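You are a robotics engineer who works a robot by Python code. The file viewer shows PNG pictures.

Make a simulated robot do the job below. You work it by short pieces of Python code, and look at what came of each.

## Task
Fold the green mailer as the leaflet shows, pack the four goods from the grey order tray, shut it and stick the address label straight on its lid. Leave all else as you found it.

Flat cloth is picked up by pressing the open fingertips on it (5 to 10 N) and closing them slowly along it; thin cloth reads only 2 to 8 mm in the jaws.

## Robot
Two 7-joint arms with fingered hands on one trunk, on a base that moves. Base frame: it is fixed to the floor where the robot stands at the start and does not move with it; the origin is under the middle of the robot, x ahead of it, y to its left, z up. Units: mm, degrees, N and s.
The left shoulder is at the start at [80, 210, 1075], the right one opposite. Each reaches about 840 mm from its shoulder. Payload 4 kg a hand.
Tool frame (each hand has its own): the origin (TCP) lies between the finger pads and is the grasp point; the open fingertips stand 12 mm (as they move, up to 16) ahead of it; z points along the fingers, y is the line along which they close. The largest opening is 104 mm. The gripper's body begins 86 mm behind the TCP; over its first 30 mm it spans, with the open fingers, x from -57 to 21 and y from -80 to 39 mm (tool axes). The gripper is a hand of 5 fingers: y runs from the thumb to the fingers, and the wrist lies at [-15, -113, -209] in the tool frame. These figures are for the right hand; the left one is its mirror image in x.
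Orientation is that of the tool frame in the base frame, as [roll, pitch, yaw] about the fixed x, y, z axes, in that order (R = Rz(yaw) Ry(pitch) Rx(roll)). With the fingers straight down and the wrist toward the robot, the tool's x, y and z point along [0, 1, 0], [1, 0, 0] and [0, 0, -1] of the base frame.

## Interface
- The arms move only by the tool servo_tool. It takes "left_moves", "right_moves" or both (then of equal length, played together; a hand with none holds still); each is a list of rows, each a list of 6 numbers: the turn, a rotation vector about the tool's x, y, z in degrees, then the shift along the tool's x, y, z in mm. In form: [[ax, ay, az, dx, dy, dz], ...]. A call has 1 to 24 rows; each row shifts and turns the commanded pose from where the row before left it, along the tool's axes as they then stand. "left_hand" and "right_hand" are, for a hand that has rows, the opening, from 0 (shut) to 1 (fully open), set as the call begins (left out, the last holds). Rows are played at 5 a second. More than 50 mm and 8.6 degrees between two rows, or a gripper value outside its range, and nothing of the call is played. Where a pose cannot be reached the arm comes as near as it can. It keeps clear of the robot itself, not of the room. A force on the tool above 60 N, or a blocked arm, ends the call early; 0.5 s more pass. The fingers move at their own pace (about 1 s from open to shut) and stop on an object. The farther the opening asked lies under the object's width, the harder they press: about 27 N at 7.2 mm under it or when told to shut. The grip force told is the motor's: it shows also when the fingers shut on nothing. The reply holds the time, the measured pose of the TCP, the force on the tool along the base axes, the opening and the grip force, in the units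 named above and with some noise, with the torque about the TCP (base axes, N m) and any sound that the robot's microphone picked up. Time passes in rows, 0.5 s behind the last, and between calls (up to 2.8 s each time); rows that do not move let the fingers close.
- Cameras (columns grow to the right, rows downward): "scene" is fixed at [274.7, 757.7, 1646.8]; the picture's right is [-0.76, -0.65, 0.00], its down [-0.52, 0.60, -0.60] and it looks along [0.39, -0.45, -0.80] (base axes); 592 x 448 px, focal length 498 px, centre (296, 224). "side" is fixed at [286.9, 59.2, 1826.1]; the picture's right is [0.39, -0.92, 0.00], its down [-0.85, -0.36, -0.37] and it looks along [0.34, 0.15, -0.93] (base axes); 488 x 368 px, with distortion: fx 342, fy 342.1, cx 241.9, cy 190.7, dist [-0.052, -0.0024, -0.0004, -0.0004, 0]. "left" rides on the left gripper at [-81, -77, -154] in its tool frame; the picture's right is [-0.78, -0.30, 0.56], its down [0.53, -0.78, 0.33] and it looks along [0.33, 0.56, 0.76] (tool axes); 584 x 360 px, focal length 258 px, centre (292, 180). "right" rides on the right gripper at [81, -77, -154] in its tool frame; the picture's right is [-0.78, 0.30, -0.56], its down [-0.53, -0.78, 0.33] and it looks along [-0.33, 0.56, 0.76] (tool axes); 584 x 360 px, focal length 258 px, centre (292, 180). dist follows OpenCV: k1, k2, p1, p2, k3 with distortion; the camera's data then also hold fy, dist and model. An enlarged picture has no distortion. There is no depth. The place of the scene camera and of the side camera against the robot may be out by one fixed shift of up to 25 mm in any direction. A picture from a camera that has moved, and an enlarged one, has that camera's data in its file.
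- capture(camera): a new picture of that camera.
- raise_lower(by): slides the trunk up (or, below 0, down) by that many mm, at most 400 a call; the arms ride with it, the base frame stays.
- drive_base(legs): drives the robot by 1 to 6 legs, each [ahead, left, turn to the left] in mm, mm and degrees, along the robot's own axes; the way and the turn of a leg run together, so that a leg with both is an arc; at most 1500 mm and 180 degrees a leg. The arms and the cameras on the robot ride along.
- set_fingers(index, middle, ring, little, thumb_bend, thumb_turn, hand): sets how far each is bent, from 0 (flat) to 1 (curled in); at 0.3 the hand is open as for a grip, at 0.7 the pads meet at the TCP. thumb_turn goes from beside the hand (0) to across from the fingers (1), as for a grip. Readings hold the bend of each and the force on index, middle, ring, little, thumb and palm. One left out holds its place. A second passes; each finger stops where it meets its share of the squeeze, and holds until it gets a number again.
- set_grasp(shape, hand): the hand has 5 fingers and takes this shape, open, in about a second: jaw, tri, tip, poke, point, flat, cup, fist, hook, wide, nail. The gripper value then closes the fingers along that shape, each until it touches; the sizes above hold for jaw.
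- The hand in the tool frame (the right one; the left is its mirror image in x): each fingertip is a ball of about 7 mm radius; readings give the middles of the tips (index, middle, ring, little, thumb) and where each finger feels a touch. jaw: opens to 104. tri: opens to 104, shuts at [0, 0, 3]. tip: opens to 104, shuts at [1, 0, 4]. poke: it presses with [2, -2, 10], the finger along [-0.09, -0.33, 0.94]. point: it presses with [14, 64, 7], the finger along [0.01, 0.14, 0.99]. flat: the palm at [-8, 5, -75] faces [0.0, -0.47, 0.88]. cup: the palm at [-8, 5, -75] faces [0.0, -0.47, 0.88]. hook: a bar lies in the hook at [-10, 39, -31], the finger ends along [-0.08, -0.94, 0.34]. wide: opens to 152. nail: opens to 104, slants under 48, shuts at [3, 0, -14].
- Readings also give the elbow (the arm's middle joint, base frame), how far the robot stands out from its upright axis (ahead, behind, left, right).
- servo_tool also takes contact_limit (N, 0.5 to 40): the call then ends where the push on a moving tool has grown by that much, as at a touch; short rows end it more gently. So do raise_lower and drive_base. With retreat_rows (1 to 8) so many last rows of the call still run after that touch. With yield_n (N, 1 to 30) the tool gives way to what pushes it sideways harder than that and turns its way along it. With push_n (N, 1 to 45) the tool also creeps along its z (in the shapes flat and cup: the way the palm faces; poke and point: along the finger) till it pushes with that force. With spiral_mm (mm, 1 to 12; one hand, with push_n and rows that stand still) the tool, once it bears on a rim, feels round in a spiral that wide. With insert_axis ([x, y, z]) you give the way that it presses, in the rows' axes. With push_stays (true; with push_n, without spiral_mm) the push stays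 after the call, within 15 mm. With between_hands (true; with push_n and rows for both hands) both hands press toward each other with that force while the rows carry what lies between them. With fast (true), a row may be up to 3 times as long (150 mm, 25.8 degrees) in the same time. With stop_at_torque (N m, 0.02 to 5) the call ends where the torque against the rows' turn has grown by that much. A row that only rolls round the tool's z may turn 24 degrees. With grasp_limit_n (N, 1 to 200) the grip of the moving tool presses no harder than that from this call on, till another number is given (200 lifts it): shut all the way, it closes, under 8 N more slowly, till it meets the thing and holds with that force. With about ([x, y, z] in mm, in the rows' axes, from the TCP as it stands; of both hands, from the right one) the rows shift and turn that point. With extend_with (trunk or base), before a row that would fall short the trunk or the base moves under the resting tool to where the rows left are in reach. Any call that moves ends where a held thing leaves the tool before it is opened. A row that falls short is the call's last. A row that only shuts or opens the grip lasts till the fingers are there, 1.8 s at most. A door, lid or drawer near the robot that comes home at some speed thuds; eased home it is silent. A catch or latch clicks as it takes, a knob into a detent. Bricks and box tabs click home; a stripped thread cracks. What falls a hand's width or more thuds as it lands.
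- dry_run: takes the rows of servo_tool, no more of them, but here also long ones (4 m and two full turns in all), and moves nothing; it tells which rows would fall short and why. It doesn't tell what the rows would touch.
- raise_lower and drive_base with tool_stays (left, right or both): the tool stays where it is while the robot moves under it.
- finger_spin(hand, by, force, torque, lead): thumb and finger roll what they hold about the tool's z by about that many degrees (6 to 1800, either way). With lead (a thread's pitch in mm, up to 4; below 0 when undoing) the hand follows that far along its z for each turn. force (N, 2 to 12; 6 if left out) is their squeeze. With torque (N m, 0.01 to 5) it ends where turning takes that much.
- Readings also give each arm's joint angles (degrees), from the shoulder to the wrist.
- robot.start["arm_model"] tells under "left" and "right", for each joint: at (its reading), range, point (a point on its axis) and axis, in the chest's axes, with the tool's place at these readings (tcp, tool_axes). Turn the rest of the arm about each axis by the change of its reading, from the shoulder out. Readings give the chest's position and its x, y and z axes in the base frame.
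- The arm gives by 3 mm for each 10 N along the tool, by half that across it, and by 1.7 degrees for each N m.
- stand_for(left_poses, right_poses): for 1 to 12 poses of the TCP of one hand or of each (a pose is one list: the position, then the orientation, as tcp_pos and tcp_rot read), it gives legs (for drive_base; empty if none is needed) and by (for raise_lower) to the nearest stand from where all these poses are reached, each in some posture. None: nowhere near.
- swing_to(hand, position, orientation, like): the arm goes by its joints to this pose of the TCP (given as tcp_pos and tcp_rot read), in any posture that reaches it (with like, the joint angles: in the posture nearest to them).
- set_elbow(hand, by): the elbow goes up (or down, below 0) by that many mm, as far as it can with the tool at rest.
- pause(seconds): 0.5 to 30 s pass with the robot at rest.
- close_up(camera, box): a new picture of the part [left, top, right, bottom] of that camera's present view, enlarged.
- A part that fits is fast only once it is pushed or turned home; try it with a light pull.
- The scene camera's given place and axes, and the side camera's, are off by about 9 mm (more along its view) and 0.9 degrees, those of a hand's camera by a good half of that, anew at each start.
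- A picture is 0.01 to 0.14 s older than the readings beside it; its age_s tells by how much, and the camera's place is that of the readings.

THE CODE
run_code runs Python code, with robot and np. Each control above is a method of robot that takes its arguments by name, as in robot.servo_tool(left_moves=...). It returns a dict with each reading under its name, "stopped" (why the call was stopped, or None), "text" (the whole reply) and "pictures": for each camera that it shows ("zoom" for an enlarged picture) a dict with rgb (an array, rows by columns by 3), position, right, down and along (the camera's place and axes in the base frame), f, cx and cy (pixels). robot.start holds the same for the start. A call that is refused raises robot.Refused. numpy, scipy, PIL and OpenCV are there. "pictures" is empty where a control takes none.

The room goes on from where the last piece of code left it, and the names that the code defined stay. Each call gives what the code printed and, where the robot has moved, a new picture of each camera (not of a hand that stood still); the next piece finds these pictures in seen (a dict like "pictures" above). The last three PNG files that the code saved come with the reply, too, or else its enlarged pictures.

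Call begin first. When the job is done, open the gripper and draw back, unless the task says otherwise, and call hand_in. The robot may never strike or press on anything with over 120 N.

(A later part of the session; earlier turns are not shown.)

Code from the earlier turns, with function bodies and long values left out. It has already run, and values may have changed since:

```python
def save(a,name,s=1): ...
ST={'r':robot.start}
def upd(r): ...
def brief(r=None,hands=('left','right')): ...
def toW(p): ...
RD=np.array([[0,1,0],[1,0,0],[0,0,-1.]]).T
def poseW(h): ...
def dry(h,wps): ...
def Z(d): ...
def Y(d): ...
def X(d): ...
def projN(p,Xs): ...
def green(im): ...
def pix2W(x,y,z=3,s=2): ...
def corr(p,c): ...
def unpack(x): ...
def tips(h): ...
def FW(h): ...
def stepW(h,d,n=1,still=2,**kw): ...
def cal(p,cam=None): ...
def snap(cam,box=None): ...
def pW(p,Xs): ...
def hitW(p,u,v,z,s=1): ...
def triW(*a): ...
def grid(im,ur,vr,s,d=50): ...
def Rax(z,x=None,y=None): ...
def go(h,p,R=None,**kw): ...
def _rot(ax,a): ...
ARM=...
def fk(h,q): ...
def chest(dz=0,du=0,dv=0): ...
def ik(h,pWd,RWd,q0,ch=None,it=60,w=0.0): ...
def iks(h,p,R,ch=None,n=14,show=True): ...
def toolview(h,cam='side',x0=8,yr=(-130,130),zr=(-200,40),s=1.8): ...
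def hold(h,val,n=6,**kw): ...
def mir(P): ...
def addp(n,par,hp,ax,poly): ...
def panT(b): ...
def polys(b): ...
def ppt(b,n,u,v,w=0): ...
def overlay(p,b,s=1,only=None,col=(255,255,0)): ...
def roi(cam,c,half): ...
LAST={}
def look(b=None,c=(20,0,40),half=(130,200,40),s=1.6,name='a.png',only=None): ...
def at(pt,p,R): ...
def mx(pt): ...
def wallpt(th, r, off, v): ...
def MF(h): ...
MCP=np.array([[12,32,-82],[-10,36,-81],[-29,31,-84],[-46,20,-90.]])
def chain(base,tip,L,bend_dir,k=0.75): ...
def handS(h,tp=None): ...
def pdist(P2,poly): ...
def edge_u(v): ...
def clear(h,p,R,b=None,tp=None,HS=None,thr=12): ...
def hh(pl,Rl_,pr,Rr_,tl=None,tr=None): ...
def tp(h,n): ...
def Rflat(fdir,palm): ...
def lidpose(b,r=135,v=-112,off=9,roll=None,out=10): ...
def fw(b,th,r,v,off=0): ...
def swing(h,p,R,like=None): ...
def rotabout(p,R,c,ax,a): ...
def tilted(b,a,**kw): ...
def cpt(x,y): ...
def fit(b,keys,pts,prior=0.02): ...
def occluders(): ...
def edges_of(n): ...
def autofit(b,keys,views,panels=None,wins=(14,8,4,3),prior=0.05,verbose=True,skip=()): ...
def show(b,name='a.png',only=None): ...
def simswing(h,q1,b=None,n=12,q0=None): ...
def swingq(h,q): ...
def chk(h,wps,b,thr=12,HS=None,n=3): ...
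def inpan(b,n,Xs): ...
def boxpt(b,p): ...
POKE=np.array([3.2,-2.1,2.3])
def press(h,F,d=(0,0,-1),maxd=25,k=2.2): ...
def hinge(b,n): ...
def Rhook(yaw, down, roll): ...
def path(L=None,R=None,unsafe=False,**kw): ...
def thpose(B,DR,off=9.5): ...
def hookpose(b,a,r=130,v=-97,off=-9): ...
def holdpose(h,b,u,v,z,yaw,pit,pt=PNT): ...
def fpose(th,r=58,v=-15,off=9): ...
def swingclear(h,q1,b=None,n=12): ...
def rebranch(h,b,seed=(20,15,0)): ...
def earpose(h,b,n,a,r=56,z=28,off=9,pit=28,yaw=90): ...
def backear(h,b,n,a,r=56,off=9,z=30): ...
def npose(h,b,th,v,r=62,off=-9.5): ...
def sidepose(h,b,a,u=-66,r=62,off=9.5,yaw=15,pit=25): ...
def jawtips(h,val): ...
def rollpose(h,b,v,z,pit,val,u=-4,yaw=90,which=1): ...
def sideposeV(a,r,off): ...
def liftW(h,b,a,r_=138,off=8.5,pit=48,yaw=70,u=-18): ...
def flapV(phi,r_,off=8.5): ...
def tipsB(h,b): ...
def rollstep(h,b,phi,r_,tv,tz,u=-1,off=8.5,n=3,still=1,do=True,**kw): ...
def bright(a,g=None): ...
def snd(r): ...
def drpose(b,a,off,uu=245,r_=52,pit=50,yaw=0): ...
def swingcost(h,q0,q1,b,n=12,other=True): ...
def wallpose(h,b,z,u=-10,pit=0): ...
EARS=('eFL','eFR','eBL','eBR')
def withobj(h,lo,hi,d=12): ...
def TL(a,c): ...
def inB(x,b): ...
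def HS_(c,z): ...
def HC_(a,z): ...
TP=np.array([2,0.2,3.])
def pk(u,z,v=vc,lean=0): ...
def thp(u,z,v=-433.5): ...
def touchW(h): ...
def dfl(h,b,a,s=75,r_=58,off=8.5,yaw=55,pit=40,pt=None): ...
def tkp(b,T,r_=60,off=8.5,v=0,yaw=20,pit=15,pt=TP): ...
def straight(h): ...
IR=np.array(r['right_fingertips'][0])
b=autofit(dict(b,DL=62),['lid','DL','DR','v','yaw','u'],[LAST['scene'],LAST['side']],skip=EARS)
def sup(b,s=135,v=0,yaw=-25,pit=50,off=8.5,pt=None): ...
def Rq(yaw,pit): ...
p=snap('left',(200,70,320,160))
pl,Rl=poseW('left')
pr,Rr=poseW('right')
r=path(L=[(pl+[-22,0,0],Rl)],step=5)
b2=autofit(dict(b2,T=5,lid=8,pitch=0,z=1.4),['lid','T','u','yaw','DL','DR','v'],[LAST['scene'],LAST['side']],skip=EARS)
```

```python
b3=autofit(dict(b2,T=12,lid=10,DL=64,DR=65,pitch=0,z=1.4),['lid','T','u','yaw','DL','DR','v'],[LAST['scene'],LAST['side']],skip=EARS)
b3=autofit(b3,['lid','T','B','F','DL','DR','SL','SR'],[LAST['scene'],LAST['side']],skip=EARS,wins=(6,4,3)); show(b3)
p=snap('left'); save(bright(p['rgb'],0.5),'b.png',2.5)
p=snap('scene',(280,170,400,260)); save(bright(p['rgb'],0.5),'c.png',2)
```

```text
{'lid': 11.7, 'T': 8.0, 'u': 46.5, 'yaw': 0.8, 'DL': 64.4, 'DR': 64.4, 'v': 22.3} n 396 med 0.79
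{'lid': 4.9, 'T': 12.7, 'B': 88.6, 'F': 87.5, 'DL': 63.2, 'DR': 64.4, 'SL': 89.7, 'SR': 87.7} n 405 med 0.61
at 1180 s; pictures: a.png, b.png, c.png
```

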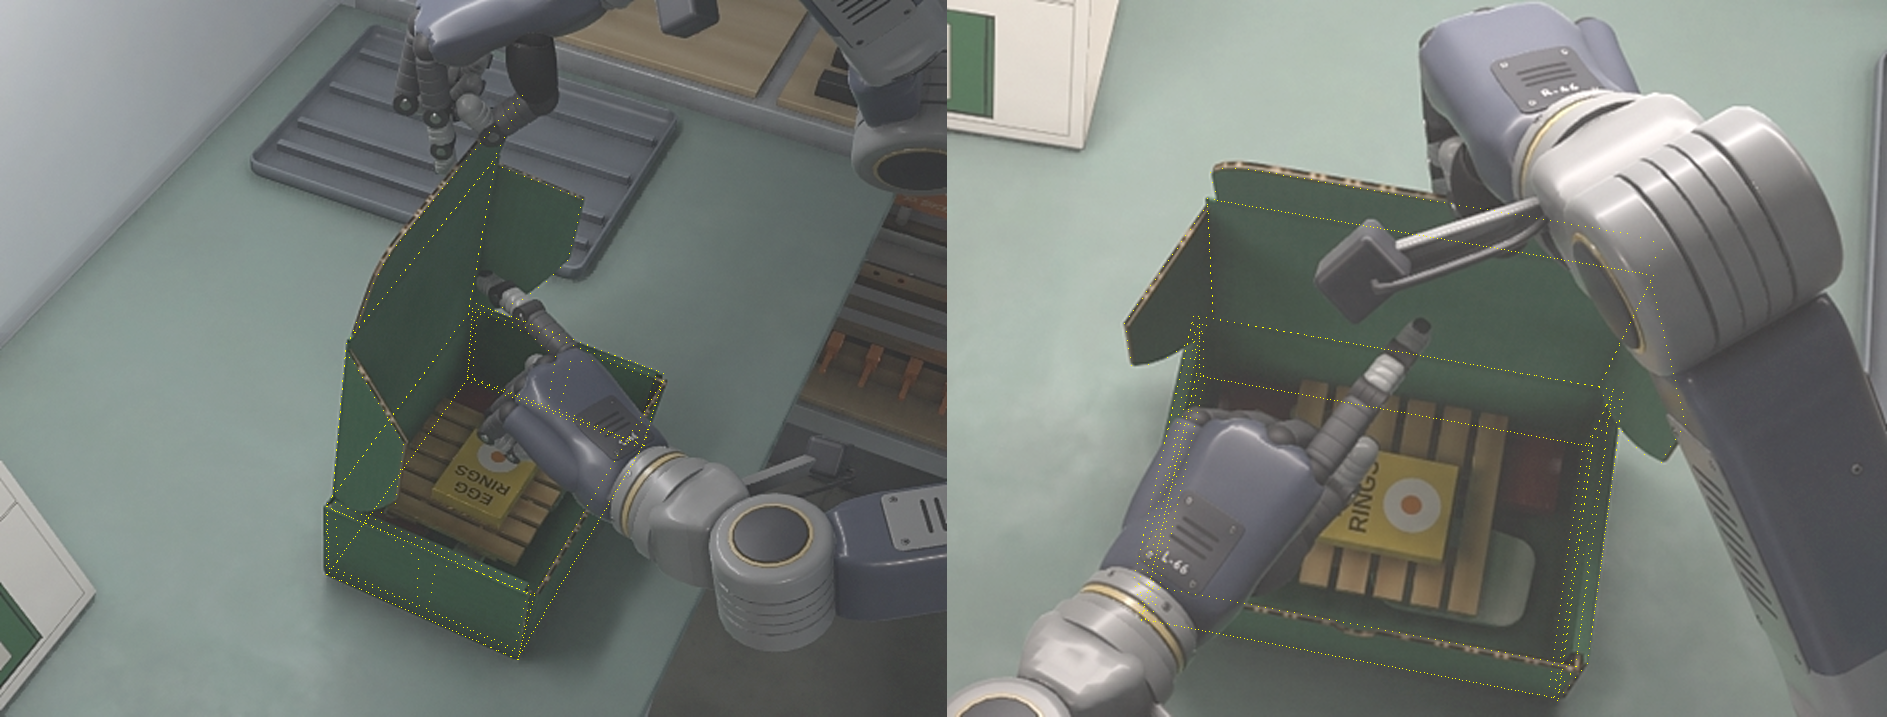

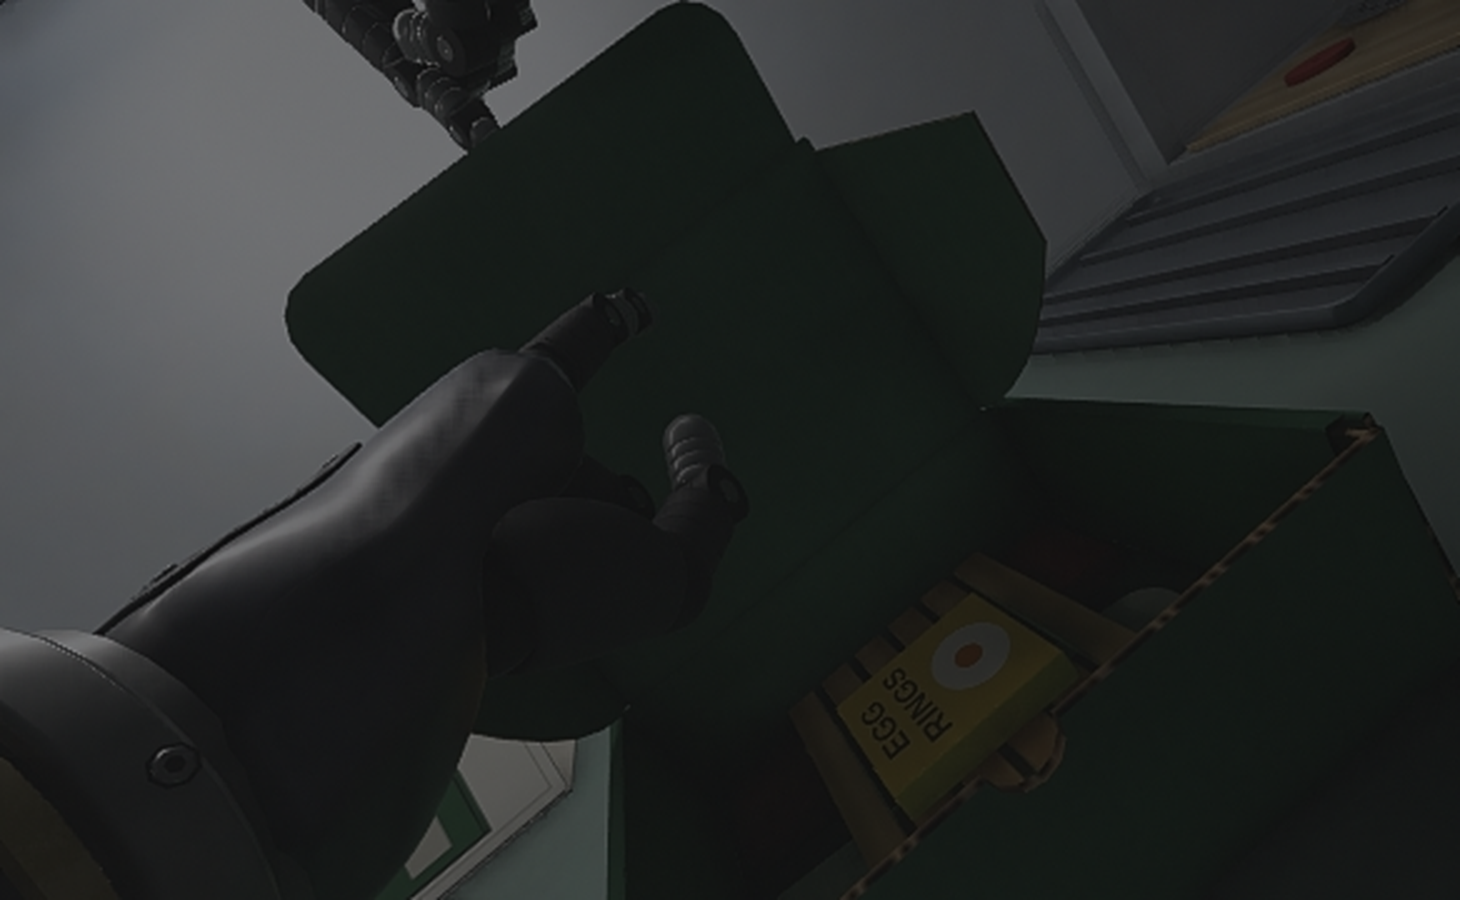

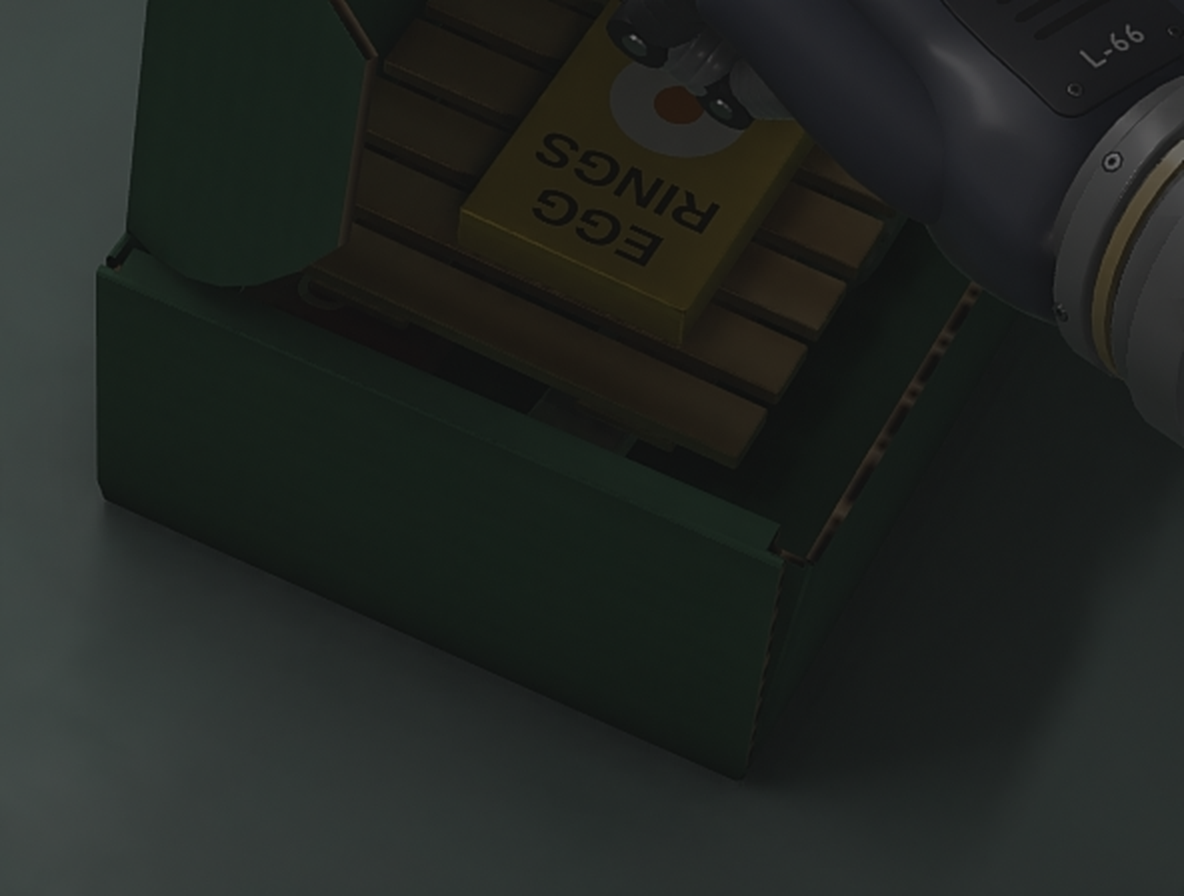

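```python
b=dict(b3); print(b)
FD=IR-MCP[0]; FD/=np.linalg.norm(FD); FN=np.array([0,-FD[2],FD[1]]); FN/=np.linalg.norm(FN); print(MCP[0],FD,FN, np.degrees(np.arctan2(FD[2],FD[1])))
P0=np.degrees(np.arctan2(FD[2],FD[1]))
def edgepose(b,T,tilt,yaw=25,v=0,back=20,dz=0):
    bt=dict(b,T=T); E=ppt(bt,'T',370,v,-1.0)
    R=Z(b['yaw']+yaw)@Y(-(P0+tilt))@RD
    p,R=at(IR-FD*back+FN*7.5,E,R); return p+[0,0,dz],R
TR_straight=np.array([IR,[-9,-6.7,-57.1],[-25.5,-8.8,-62.5],[-37,-9.8,-66.9],[17.1,31.6,-26.9]])
TPk=np.array([[3.4,0.3,3.8],[-8.9,-3.8,-47.1],[-24.9,-7.2,-54.6],[-36.5,-8.5,-61.1],[6.4,-2.8,-40.7]])
mxs=lambda A: A*np.array([-1,1,1])
bp=dict(b,u=15,B=85,lid=-2)
for yl in (-45,-70):
  wl=holdpose('left',bp,-67,20,45,yl,0,TP)
  print(yl,wl[0].round(),clear('left',*wl,bp,tp=mxs(TPk)))
  for T,tilt in [(12,0),(30,3),(60,10),(85,15),(100,17)]:
    w=edgepose(bp,T,tilt); print(' ',T,w[0].round(),clear('right',*w,dict(bp,T=T),tp=TR_straight),clear('left',*wl,dict(bp,T=T),tp=mxs(TPk)).get('T'),hh(*wl,*w,mxs(TPk),TR_straight))
```

```text
{'u': 46.5, 'v': 22.3, 'yaw': 0.8, 'z': 1.4, 'F': 87.5, 'pitch': 0, 'B': 88.6, 'lid': 4.9, 'roll': 0, 'DR': 64.4, 'eBR': 90, 'DL': 63.2, 'eBL': 90, 'eFR': 90, 'eFL': 90, 'SL': 89.7, 'IL': 90.0, 'PL': 90.0, 'SR': 87.7, 'PR': 90, 'IR': 90, 'T': 12.7}
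[ 12.  32. -82.] [-0.   0.8  0.6] [ 0.  -0.6  0.8] 40.286682269961254
-45 [-51.  43.  48.] {'F': (-6.6, 'th3')}
  12 [ 81.  -3. 218.] {'T': (4.9, 'idx2')} None (np.float64(56.6), 'wrist', 'cam')
  30 [ 63.  -2. 211.] {'T': (5.2, 'idx2')} None (np.float64(38.2), 'cam', 'cam')
  60 [ 43.   2. 186.] {'T': (5.5, 'idx2')} None (np.float64(-1.6), 'cam', 'cam')
  85 [ 37.   5. 156.] {'T': (5.6, 'idx2')} None (np.float64(-1.6), 'cam', 'cam')
  100 [ 38.   6. 138.] {'T': (4.5, 'idx3')} None (np.float64(11.9), 'palm', 'th1')
-70 [-50.  42.  48.] {'F': (-9.2, 'th2')}
  12 [ 81.  -3. 218.] {'T': (4.9, 'idx2')} None (np.float64(77.6), 'wrist', 'cam')
  30 [ 63.  -2. 211.] {'T': (5.2, 'idx2')} None (np.float64(65.7), 'cam', 'cam')
  60 [ 43.   2. 186.] {'T': (5.5, 'idx2')} None (np.float64(41.4), 'cam', 'cam')
  85 [ 37.   5. 156.] {'T': (5.6, 'idx2')} None (np.float64(22.3), 'palm', 'th1')
  100 [ 38.   6. 138.] {'T': (4.5, 'idx3')} None (np.float64(7.8), 'palm', 'th1')
at 1180 s; pictures: none, as the robot has not moved
```

```python
bp=dict(b,B=85,lid=-2)
HSl=handS('left',mxs(TPk)); res=[]
for (u,v,z) in [(-8,18,38),(-30,42,24),(-10,42,24)]:
  for yl in (-30,-45,-60,-75):
    for pit in (0,12,25):
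      wl=holdpose('left',bp,u,v,z,yl,pit,POKE+np.array([0,0,7]))
      c=clear('left',*wl,dict(b,T=100,lid=5),HS=HSl,thr=60); c.pop('base',None); c.pop('table',None); c.pop('tray',None)
      m=min(c.items(),key=lambda kv:kv[1][0])
      d=min(hh(*wl,*edgepose(bp,T,tilt,yaw=35,v=-5),mxs(TPk),TR_straight)[0] for T,tilt in [(60,10),(85,12),(102,14)])
      res.append((min(m[1][0],d),u,v,yl,pit,m,d))
for x in sorted(res,key=lambda x:-x[0])[:10]: print(x)
```

```text
(20.7, -10, 42, -30, 0, ('F', (20.7, 'th1')), np.float64(34.0))
(20.5, -8, 18, -60, 25, ('DL', (20.5, 'palm')), np.float64(31.1))
(15.7, -30, 42, -60, 0, ('F', (15.7, 'th1')), np.float64(33.1))
(15.7, -10, 42, -45, 0, ('T', (15.7, 'wrist')), np.float64(30.3))
(15.0, -10, 42, -45, 12, ('F', (15.0, 'th1')), np.float64(40.6))
(np.float64(13.5), -8, 18, -60, 12, ('DL', (18.7, 'wrist')), np.float64(13.5))
(np.float64(13.1), -8, 18, -45, 12, ('F', (21.5, 'th1')), np.float64(13.1))
(np.float64(12.4), -8, 18, -30, 12, ('F', (14.8, 'th1')), np.float64(12.4))
(10.1, -10, 42, -60, 12, ('PL', (10.1, 'th1')), np.float64(40.7))
(9.1, -8, 18, -45, 25, ('F', (9.1, 'th1')), np.float64(28.6))
at 1180 s; pictures: none, as the robot has not moved
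```

```python
pr,Rr=poseW('right')
r=path(R=[(pr+[6,0,45],Rr),(np.array([20,-50,345.]),Rq(30,10)),(np.array([-20,-90,300.]),Rq(35,38))],step=20); brief(r,['right'])
straight('right'); r=upd(robot.set_fingers(index=0,hand='right')); print(r['right_fingertips'])
r=upd(robot.set_grasp(shape='poke',hand='left')); r=upd(robot.pause(seconds=1)); print(r['left_fingertips'])
PK7=POKE+np.array([0,0,7])
wL=[holdpose('left',b,-20,20,105,-50,30,PK7),holdpose('left',b,-2,12,50,-60,25,PK7)]
if chk('left',wL,b,thr=22,n=6):
    r=path(L=wL,step=15); brief(r,['left'])
look(b,c=(70,20,150),half=(100,190,130))
```

```text
R W [-20.4 -89.9 298.9] rot [142.1  -0.1 136. ] F [-0.1  0.1  0.1] w 0.2 ff [0.1, 0.0, 0.0, 0.0, 0.1, 0.1] j [47, 0, -34, 137, 48, -76, -31]
right [[12.7, 95.5, -25.7], [-10.3, -7.3, -56.9], [-25.0, -10.4, -62.1], [-36.1, -9.6, -67.1], [18.0, 31.4, -27.6]] [0.0, 1.0, 1.0, 1.0, 0.99, 0.87]
[[12.7, 95.5, -25.7], [-10.3, -7.3, -56.9], [-25.0, -10.4, -62.1], [-36.1, -9.6, -67.1], [18.0, 31.4, -27.6]]
[[-2.5, 0.0, 2.7], [8.8, -4.5, -46.9], [24.5, -7.0, -54.9], [37.5, -7.9, -61.5], [-6.1, -2.5, -40.8]]
left left hand would fall short: row 2 (row 2: joint 1 at its end (1 is at the shoulder); short by 20.0 mm and 4.0 degrees; another posture of the arm reaches the last pose; with extend_with the robot looks for a place from which the r | {'DL': (18.5, 'palm', [46.0, 38.0, 59.0])}
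at 1192 s; pictures: scene, right, left, side, a.png
```

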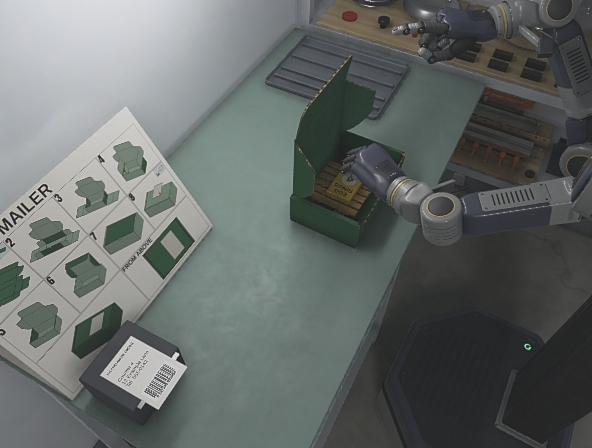

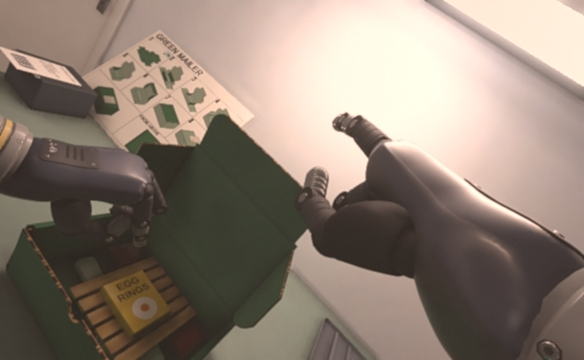

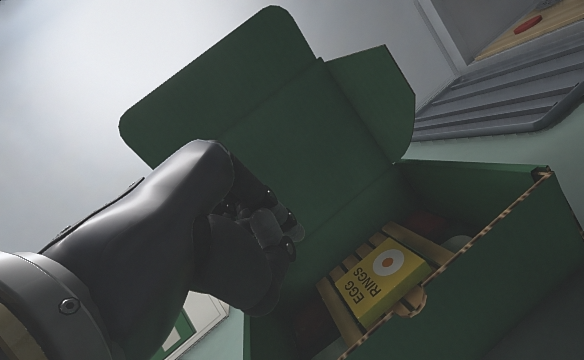

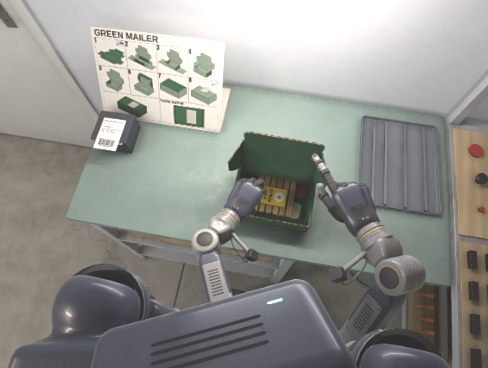

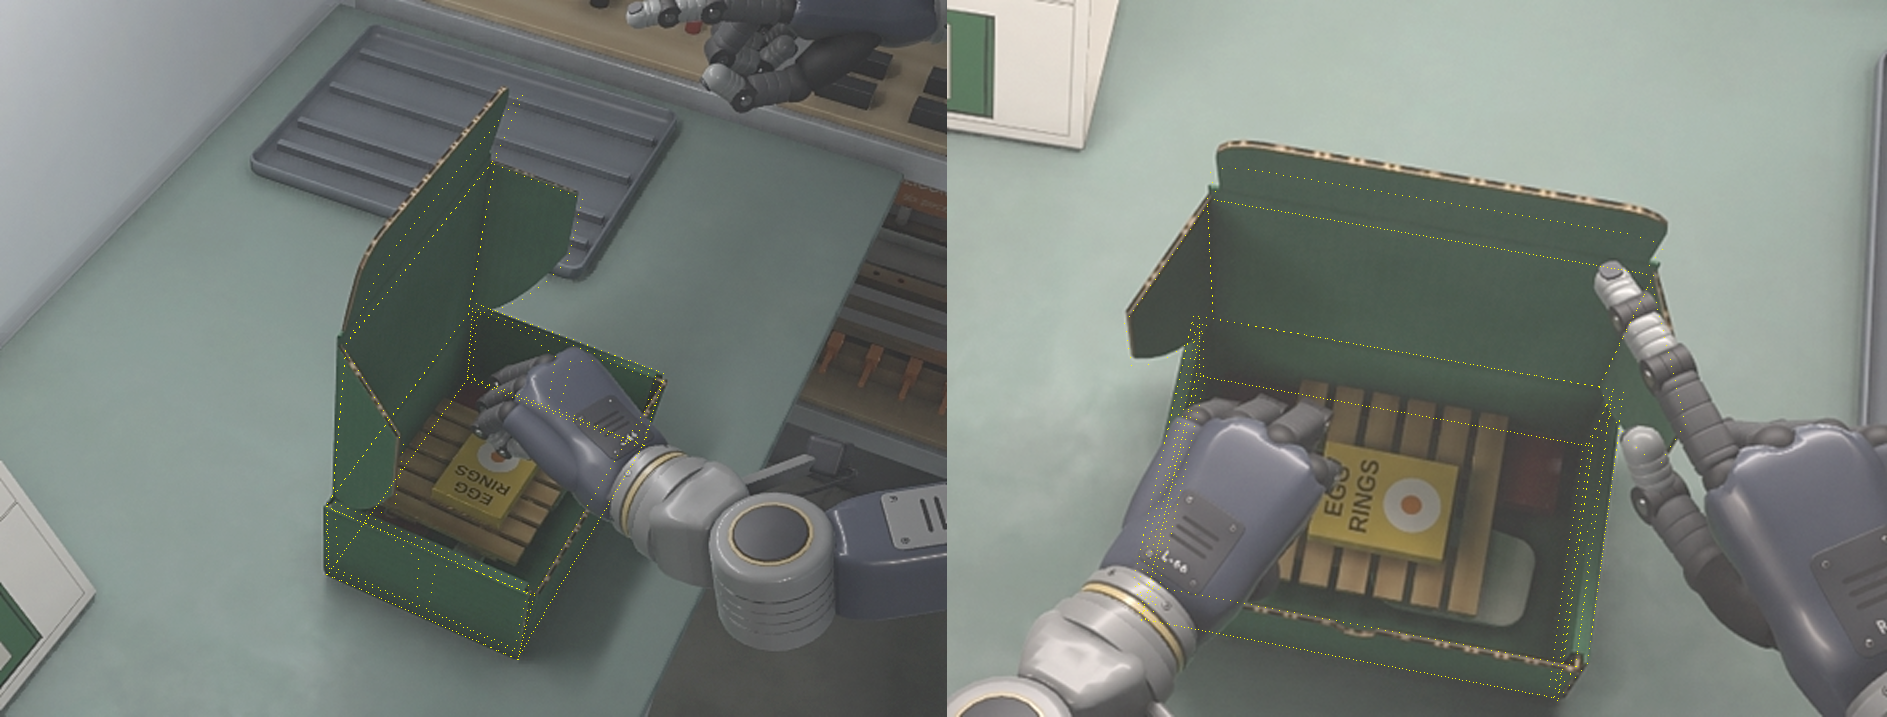

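```python
b=autofit(dict(b,lid=2,T=10),['lid','T','DL','DR'],[LAST['scene'],LAST['side']],skip=EARS)
print(dry('left',wL))
print([ (j['range']) for j in robot.start['arm_model']['left']['joints']] if 'joints' in robot.start['arm_model']['left'] else robot.start['arm_model']['left'].keys())
print(ST['r']['left_joints'] if 'left_joints' in ST['r'] else [k for k in ST['r']])
print(toW(ST['r']['left_elbow']),toW(ST['r']['right_elbow']),chest())
```

```text
{'lid': 2.3, 'T': 11.9, 'DL': 62.8, 'DR': 64.3} n 462 med 0.61
left hand would fall short: row 2 (row 2: joint 1 at its end (1 is at the shoulder); short by 20.0 mm and 4.0 degrees; another posture of the arm reaches the last pose; with extend_with the robot looks for a place from which the rows are in reach)
left fingertips at the last pose, as now bent (base frame): [[647.0, 136.0, 838.0], [639.0, 163.0, 881.0], [647.0, 178.0, 887.0], [654.0, 188.0, 892.0], [630.0, 150.0, 876.0]]
dict_keys(['at', 'range', 'point', 'axis', 'slides', 'tcp', 'tool_axes'])
['stopped', 'text', 't', 'left_tcp_pos', 'left_tcp_rot', 'left_wrist_force', 'left_torque', 'left_gripper_width', 'left_finger_force', 'left_shape', 'left_bend', 'left_finger forces', 'left_fingertips', 'left_joint angles', 'left_elbow', 'right_tcp_pos', 'right_tcp_rot', 'right_wrist_force', 'right_torque', 'right_gripper_width', 'right_finger_force', 'right_shape', 'right_bend', 'right_finger forces', 'right_fingertips', 'right_joint angles', 'right_elbow', 'trunk travel left (down, up)', 'robot x, y, heading', 'stands out', 'chest position', 'chest axes', 'pictures', 'arm_model', "left joints allow a turn about the tool's z of", 'left_mean force', 'right_mean force', "right joints allow a turn about the tool's z of", 'left_still pressing with', 'left_touch', 'right_touch']
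[-426.6    6.   277.7] [-372.6 -185.9  158.6] (array([-434.9,   21.4,  461.1]), array([[ 1., -0.,  0.],
       [ 0.,  1., -0.],
       [-0.,  0.,  1.]]))
at 1192 s; pictures: scene, side
```

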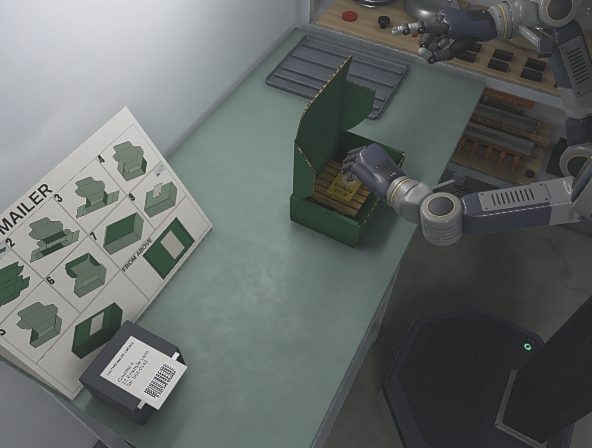

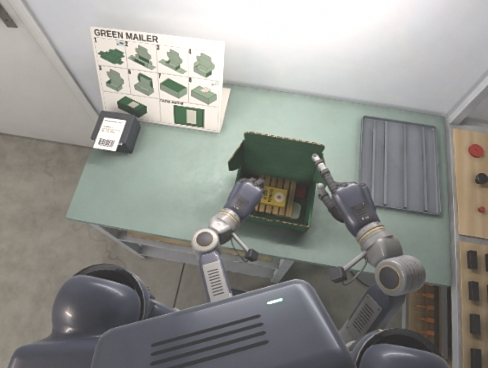

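```python
print(ARM['left']['rg'].tolist())
wf=[(np.array([-20,80,150.]),Rq(-35,35)),(np.array([-70,230,190.]),Rq(-45,25))]
if chk('left',wf,b,thr=22,n=6):
    r=path(L=wf,step=22); brief(r,['left']); print(toW(r['left_elbow']))
sol=iks('left',*poseW('left'),n=24); print(); iks('left',*wL[-1],n=24); print(dry('left',wL)[:200])
```

```text
[[-107.0, 107.0], [-66.0, 124.0], [-147.0, 147.0], [2.0, 147.0], [-164.0, 164.0], [-115.0, 115.0], [-172.0, 172.0]]
left every row is in reach | {}
L W [-69.7 231.4 190. ] rot [155.    0.1  55.9] F [ 0.3 -0.3  0.3] w 0.0 ff [0.0, 0.1, 0.1, 0.0, 0.0, 0.1] j [88, -3, -45, 123, 63, -103, -62]
[-369.4  204.5  160.9]
   [ -53  -29   78  123 -100   73  128] margin 24 elbow [-462.  340.  200.] 
   [-39  -9  76 123  69 -93 -57] margin 22 elbow [-408.  249.  164.] 
   [   8   -2   33  123   65 -100  -60] margin 15 elbow [-383.  217.  161.] 
   [  13   -2   28  123 -115  101  120] margin 14 elbow [-382.  216.  161.] 

   [ 48  14 -63  86  64 -52 -61] margin 59 elbow [-326.  292.  167.] cur
   [  9   8 -15  86  57 -60 -67] margin 55 elbow [-335.  241.  160.] 
   [ 58  31 -91  86  76 -36 -53] margin 49 elbow [-292.  373.  203.] 
   [-41  10  43  86  51 -67 -72] margin 48 elbow [-337.  197.  162.] 
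every row is in reach
left fingertips at the last pose, as now bent (base frame): [[647.0, 135.0, 838.0], [639.0, 161.0, 881.0], [647.0, 176.0, 887.0], [654.0, 187.0, 892.0], [630.0, 149.0, 876.0]]
at 1195 s; pictures: scene, left, side
```

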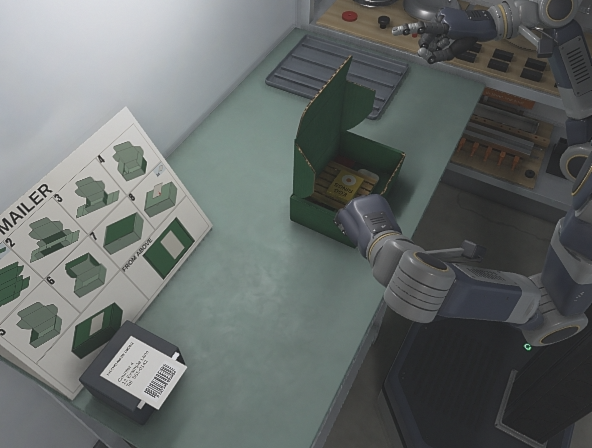

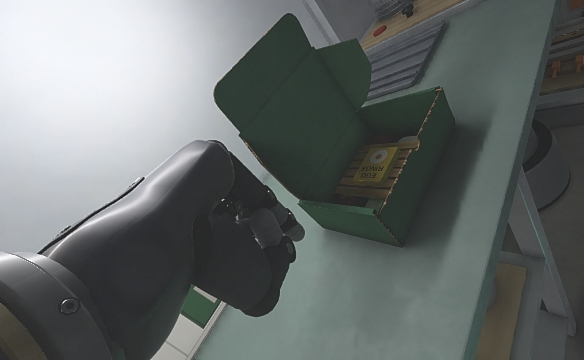

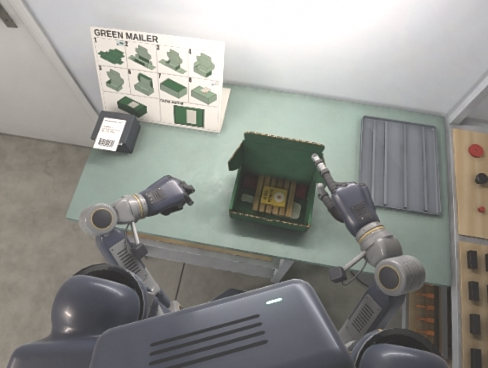

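```python
p,R=poseW('left'); q0=np.array(ST['r']['left_joint angles'])
q,e,m,el=ik('left',p,R,[10,2,30,123,65,-100,-60]); print(q,e,el,swingcost('left',q0,q,b))
swing('left',p,R,q)
wL=[(np.array([-10,75,150.]),Rq(-48,28)),holdpose('left',b,-15,15,105,-55,27,PK7),holdpose('left',b,0,10,46,-60,25,PK7)]
if chk('left',wL,b,thr=22,n=6):
    r=path(L=wL,step=18); brief(r,['left'])
look(b,c=(70,20,150),half=(100,190,130))
```

```text
[  10.6   -2.1   30.6  122.6   64.8 -100.6  -60.4] 1.1372796568062524e-05 [-382.2  216.4  160.7] (99, np.float64(3.6612336733284696), np.float64(2.183927994824842))
L W [-70.7 230.6 190.2] rot [155.    0.4  56. ] F [-0.6  0.1 -1. ] w 0.0 ff [0.0, 0.1, 0.1, 0.0, 0.0, 0.1] j [25, -2, 16, 123, 64, -101, -61]
elbow [-380.5  215.2  161.9]
left every row is in reach | {'DL': (21.6, 'palm', [48.0, 36.0, 55.0])}
L W [49.7 37.  54.2] rot [155.    0.   41.5] F [ 0.5 -0.2 -0.2] w 0.0 ff [0.0, 0.0, 0.0, 0.0, 0.1, 0.0] j [4, 8, -9, 85, 57, -60, -69]
at 1202 s; pictures: scene, left, side, a.png
```

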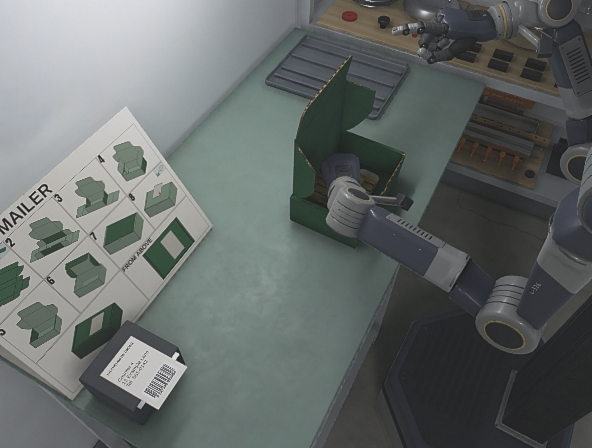

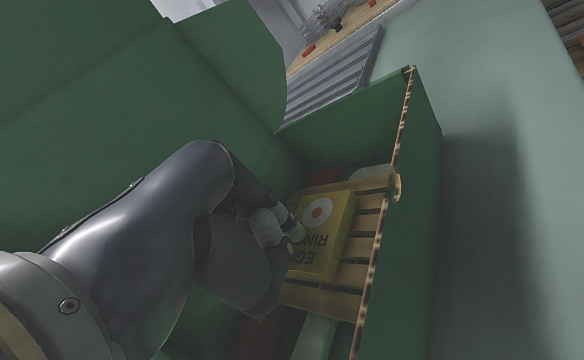

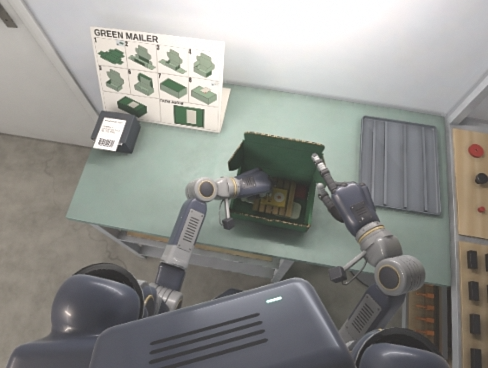

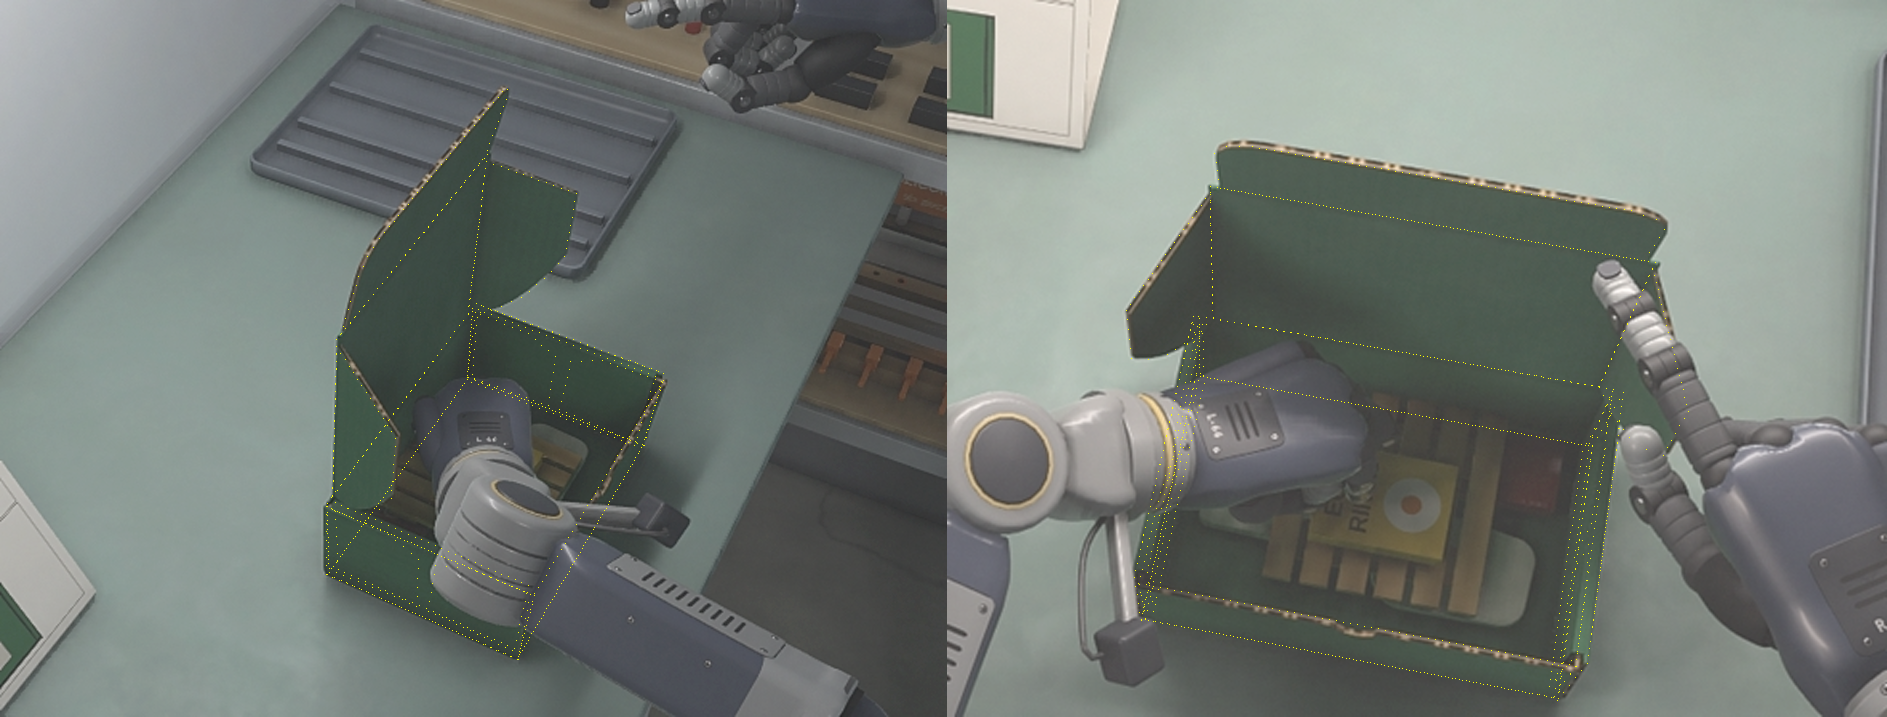

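```python
r=stepW('left',(0,0,-7),n=3); press('left',9)
e0=edgepose(b,b['T'],2,yaw=30,v=-3,back=20,dz=35); e1=edgepose(b,b['T'],2,yaw=30,v=-3,back=20,dz=3)
print(e0[0],poseW('right')[0])
if chk('right',[e0,e1],b,thr=22,n=6):
    r=path(R=[e0,e1],step=15); brief(r)
    for i in range(6):
        r=stepW('right',(0,0,-2),n=1,still=3); f=r['right_finger forces'][0]; print(poseW('right')[0],MF('right'),f)
        if f>0.8: break
look(b,c=(70,20,170),half=(100,190,130))
```

```text
press left moved 11.5 F [-1.2 -0.   9.7] ff [9.5, 0.0, 0.0, 0.0, 0.0, 0.0]
[ 82.9  -8.1 251.8] [-19.5 -89.6 298.3]
right every row is in reach | {'T': (7.3, 'idx3', [83.0, -8.0, 220.0])}
L W [49.3 37.3 39.2] rot [154.7  -0.1  41.6] F [-3.   1.1  9.5] w 0.0 ff [9.1, 0.0, 0.0, 0.0, 0.0, 0.1] j [4, 8, -9, 82, 58, -59, -72]
R W [ 82.2  -7.  222. ] rot [137.5   0.  131.4] F [ 0.   0.2 -0.8] w 50.2 ff [0.0, 0.0, 0.1, 0.0, 0.0, 0.0] j [32, 3, -45, 112, 30, -38, -25]
[ 82.1  -8.4 219.6] [-0.  -0.1  0.1] 0.1
[ 84.3  -8.8 218.5] [-0.2 -0.2 -0.1] 0.1
[ 84.   -8.1 216.4] [0.1 0.1 0.1] 0.1
[ 81.6  -7.9 215.7] [0.1 0.1 2.4] 3.3
at 1217 s; pictures: scene, right, left, side, a.png
```

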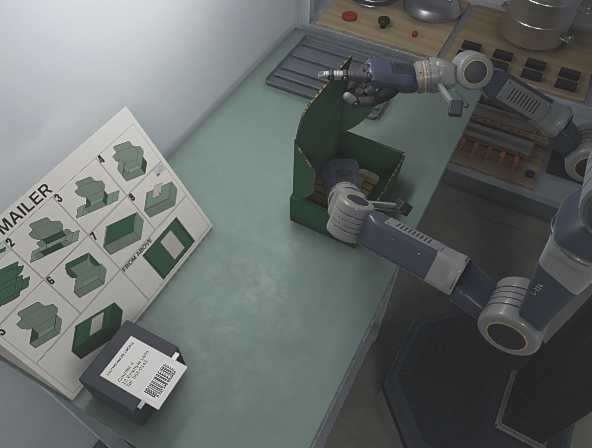

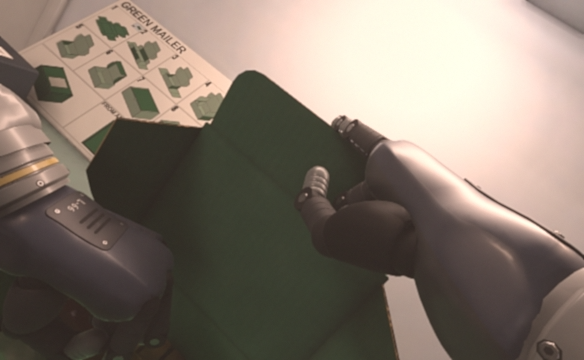

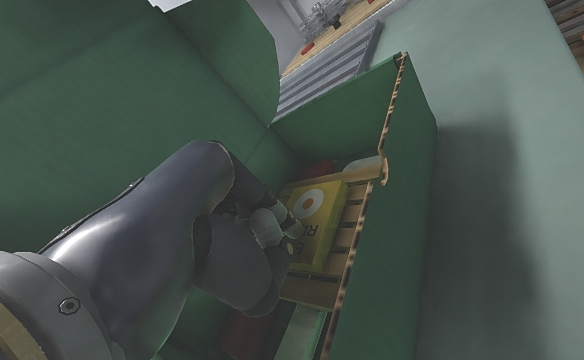

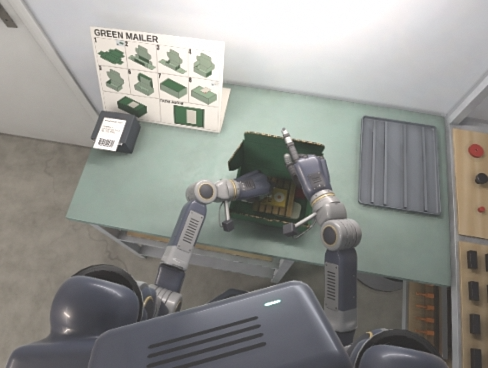

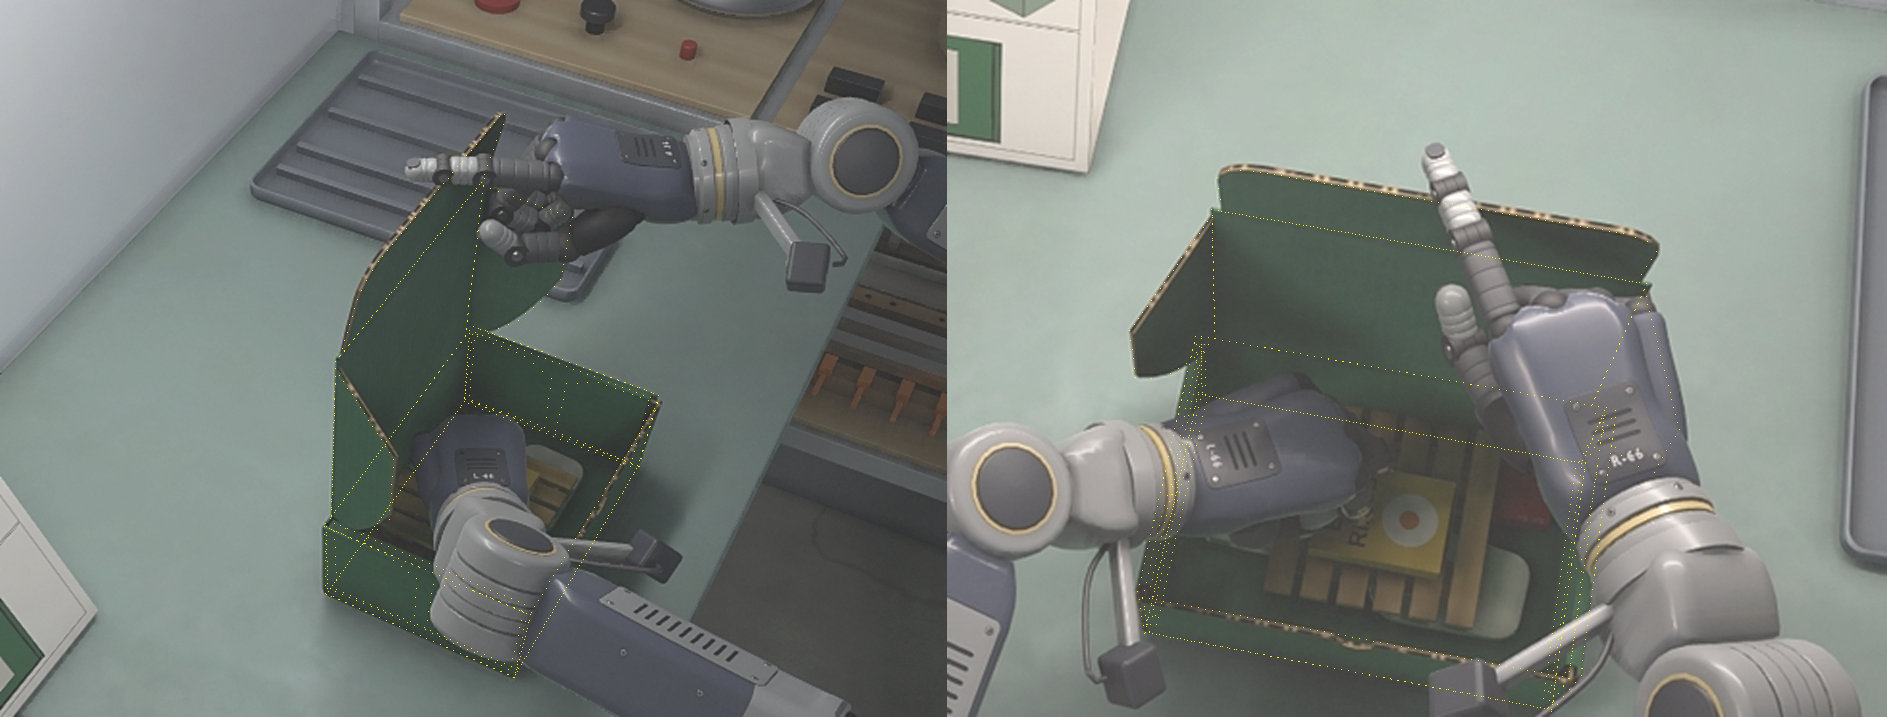

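```python
def epl(T,lean,tilt,dz,B=87): return edgepose(dict(b,B=B,lid=90-B-lean),T,tilt,yaw=30,v=-3,back=20,dz=dz)
w=[epl(20,1.5,2,-4),epl(30,4,3,-5),epl(42,5,6,-5),epl(55,5,9,-4.5)]
print([x[0].round(1) for x in w])
for x in w:
    r=path(R=[x],step=3,ast=2); print(poseW('right')[0],FW('right'),r['right_finger forces'][0],FW('left'),snd(r))
    if np.linalg.norm(FW('right'))>20: break
look(b,c=(70,20,150),half=(100,190,130))
b2=autofit(dict(b,T=50,lid=0),['lid','T','B','u'],[LAST['scene'],LAST['side']],skip=EARS); show(b2)
```

```text
[array([ 84.5,  -8. , 210.9]), array([ 83.5,  -7.4, 205.6]), array([ 78.1,  -5.4, 196.9]), array([ 70.1,  -3.4, 185.2])]
[ 84.5  -7.4 211.7] [-0.6  0.   6.3] 6.5 [-2.5  2.1  8.3] ['t: 1217.5']
[ 83.6  -8.  210. ] [-0.6  0.4 11.3] 10.9 [-1.3  1.6  8.5] ['t: 1218.6']
[ 78.3  -4.2 196.1] [-2.   0.1  7.6] 7.8 [-1.2  1.5  6.9] ['t: 1220.1']
[ 70.4  -5.7 180.4] [-0.7  0.2  3.4] 3.9 [-1.8  1.7  8.1] ['t: 1221.7']
{'lid': 18.8, 'T': 21.4, 'B': 78.6, 'u': 46.6} n 312 med 0.61
at 1222 s; pictures: scene, right, side, a.png
```

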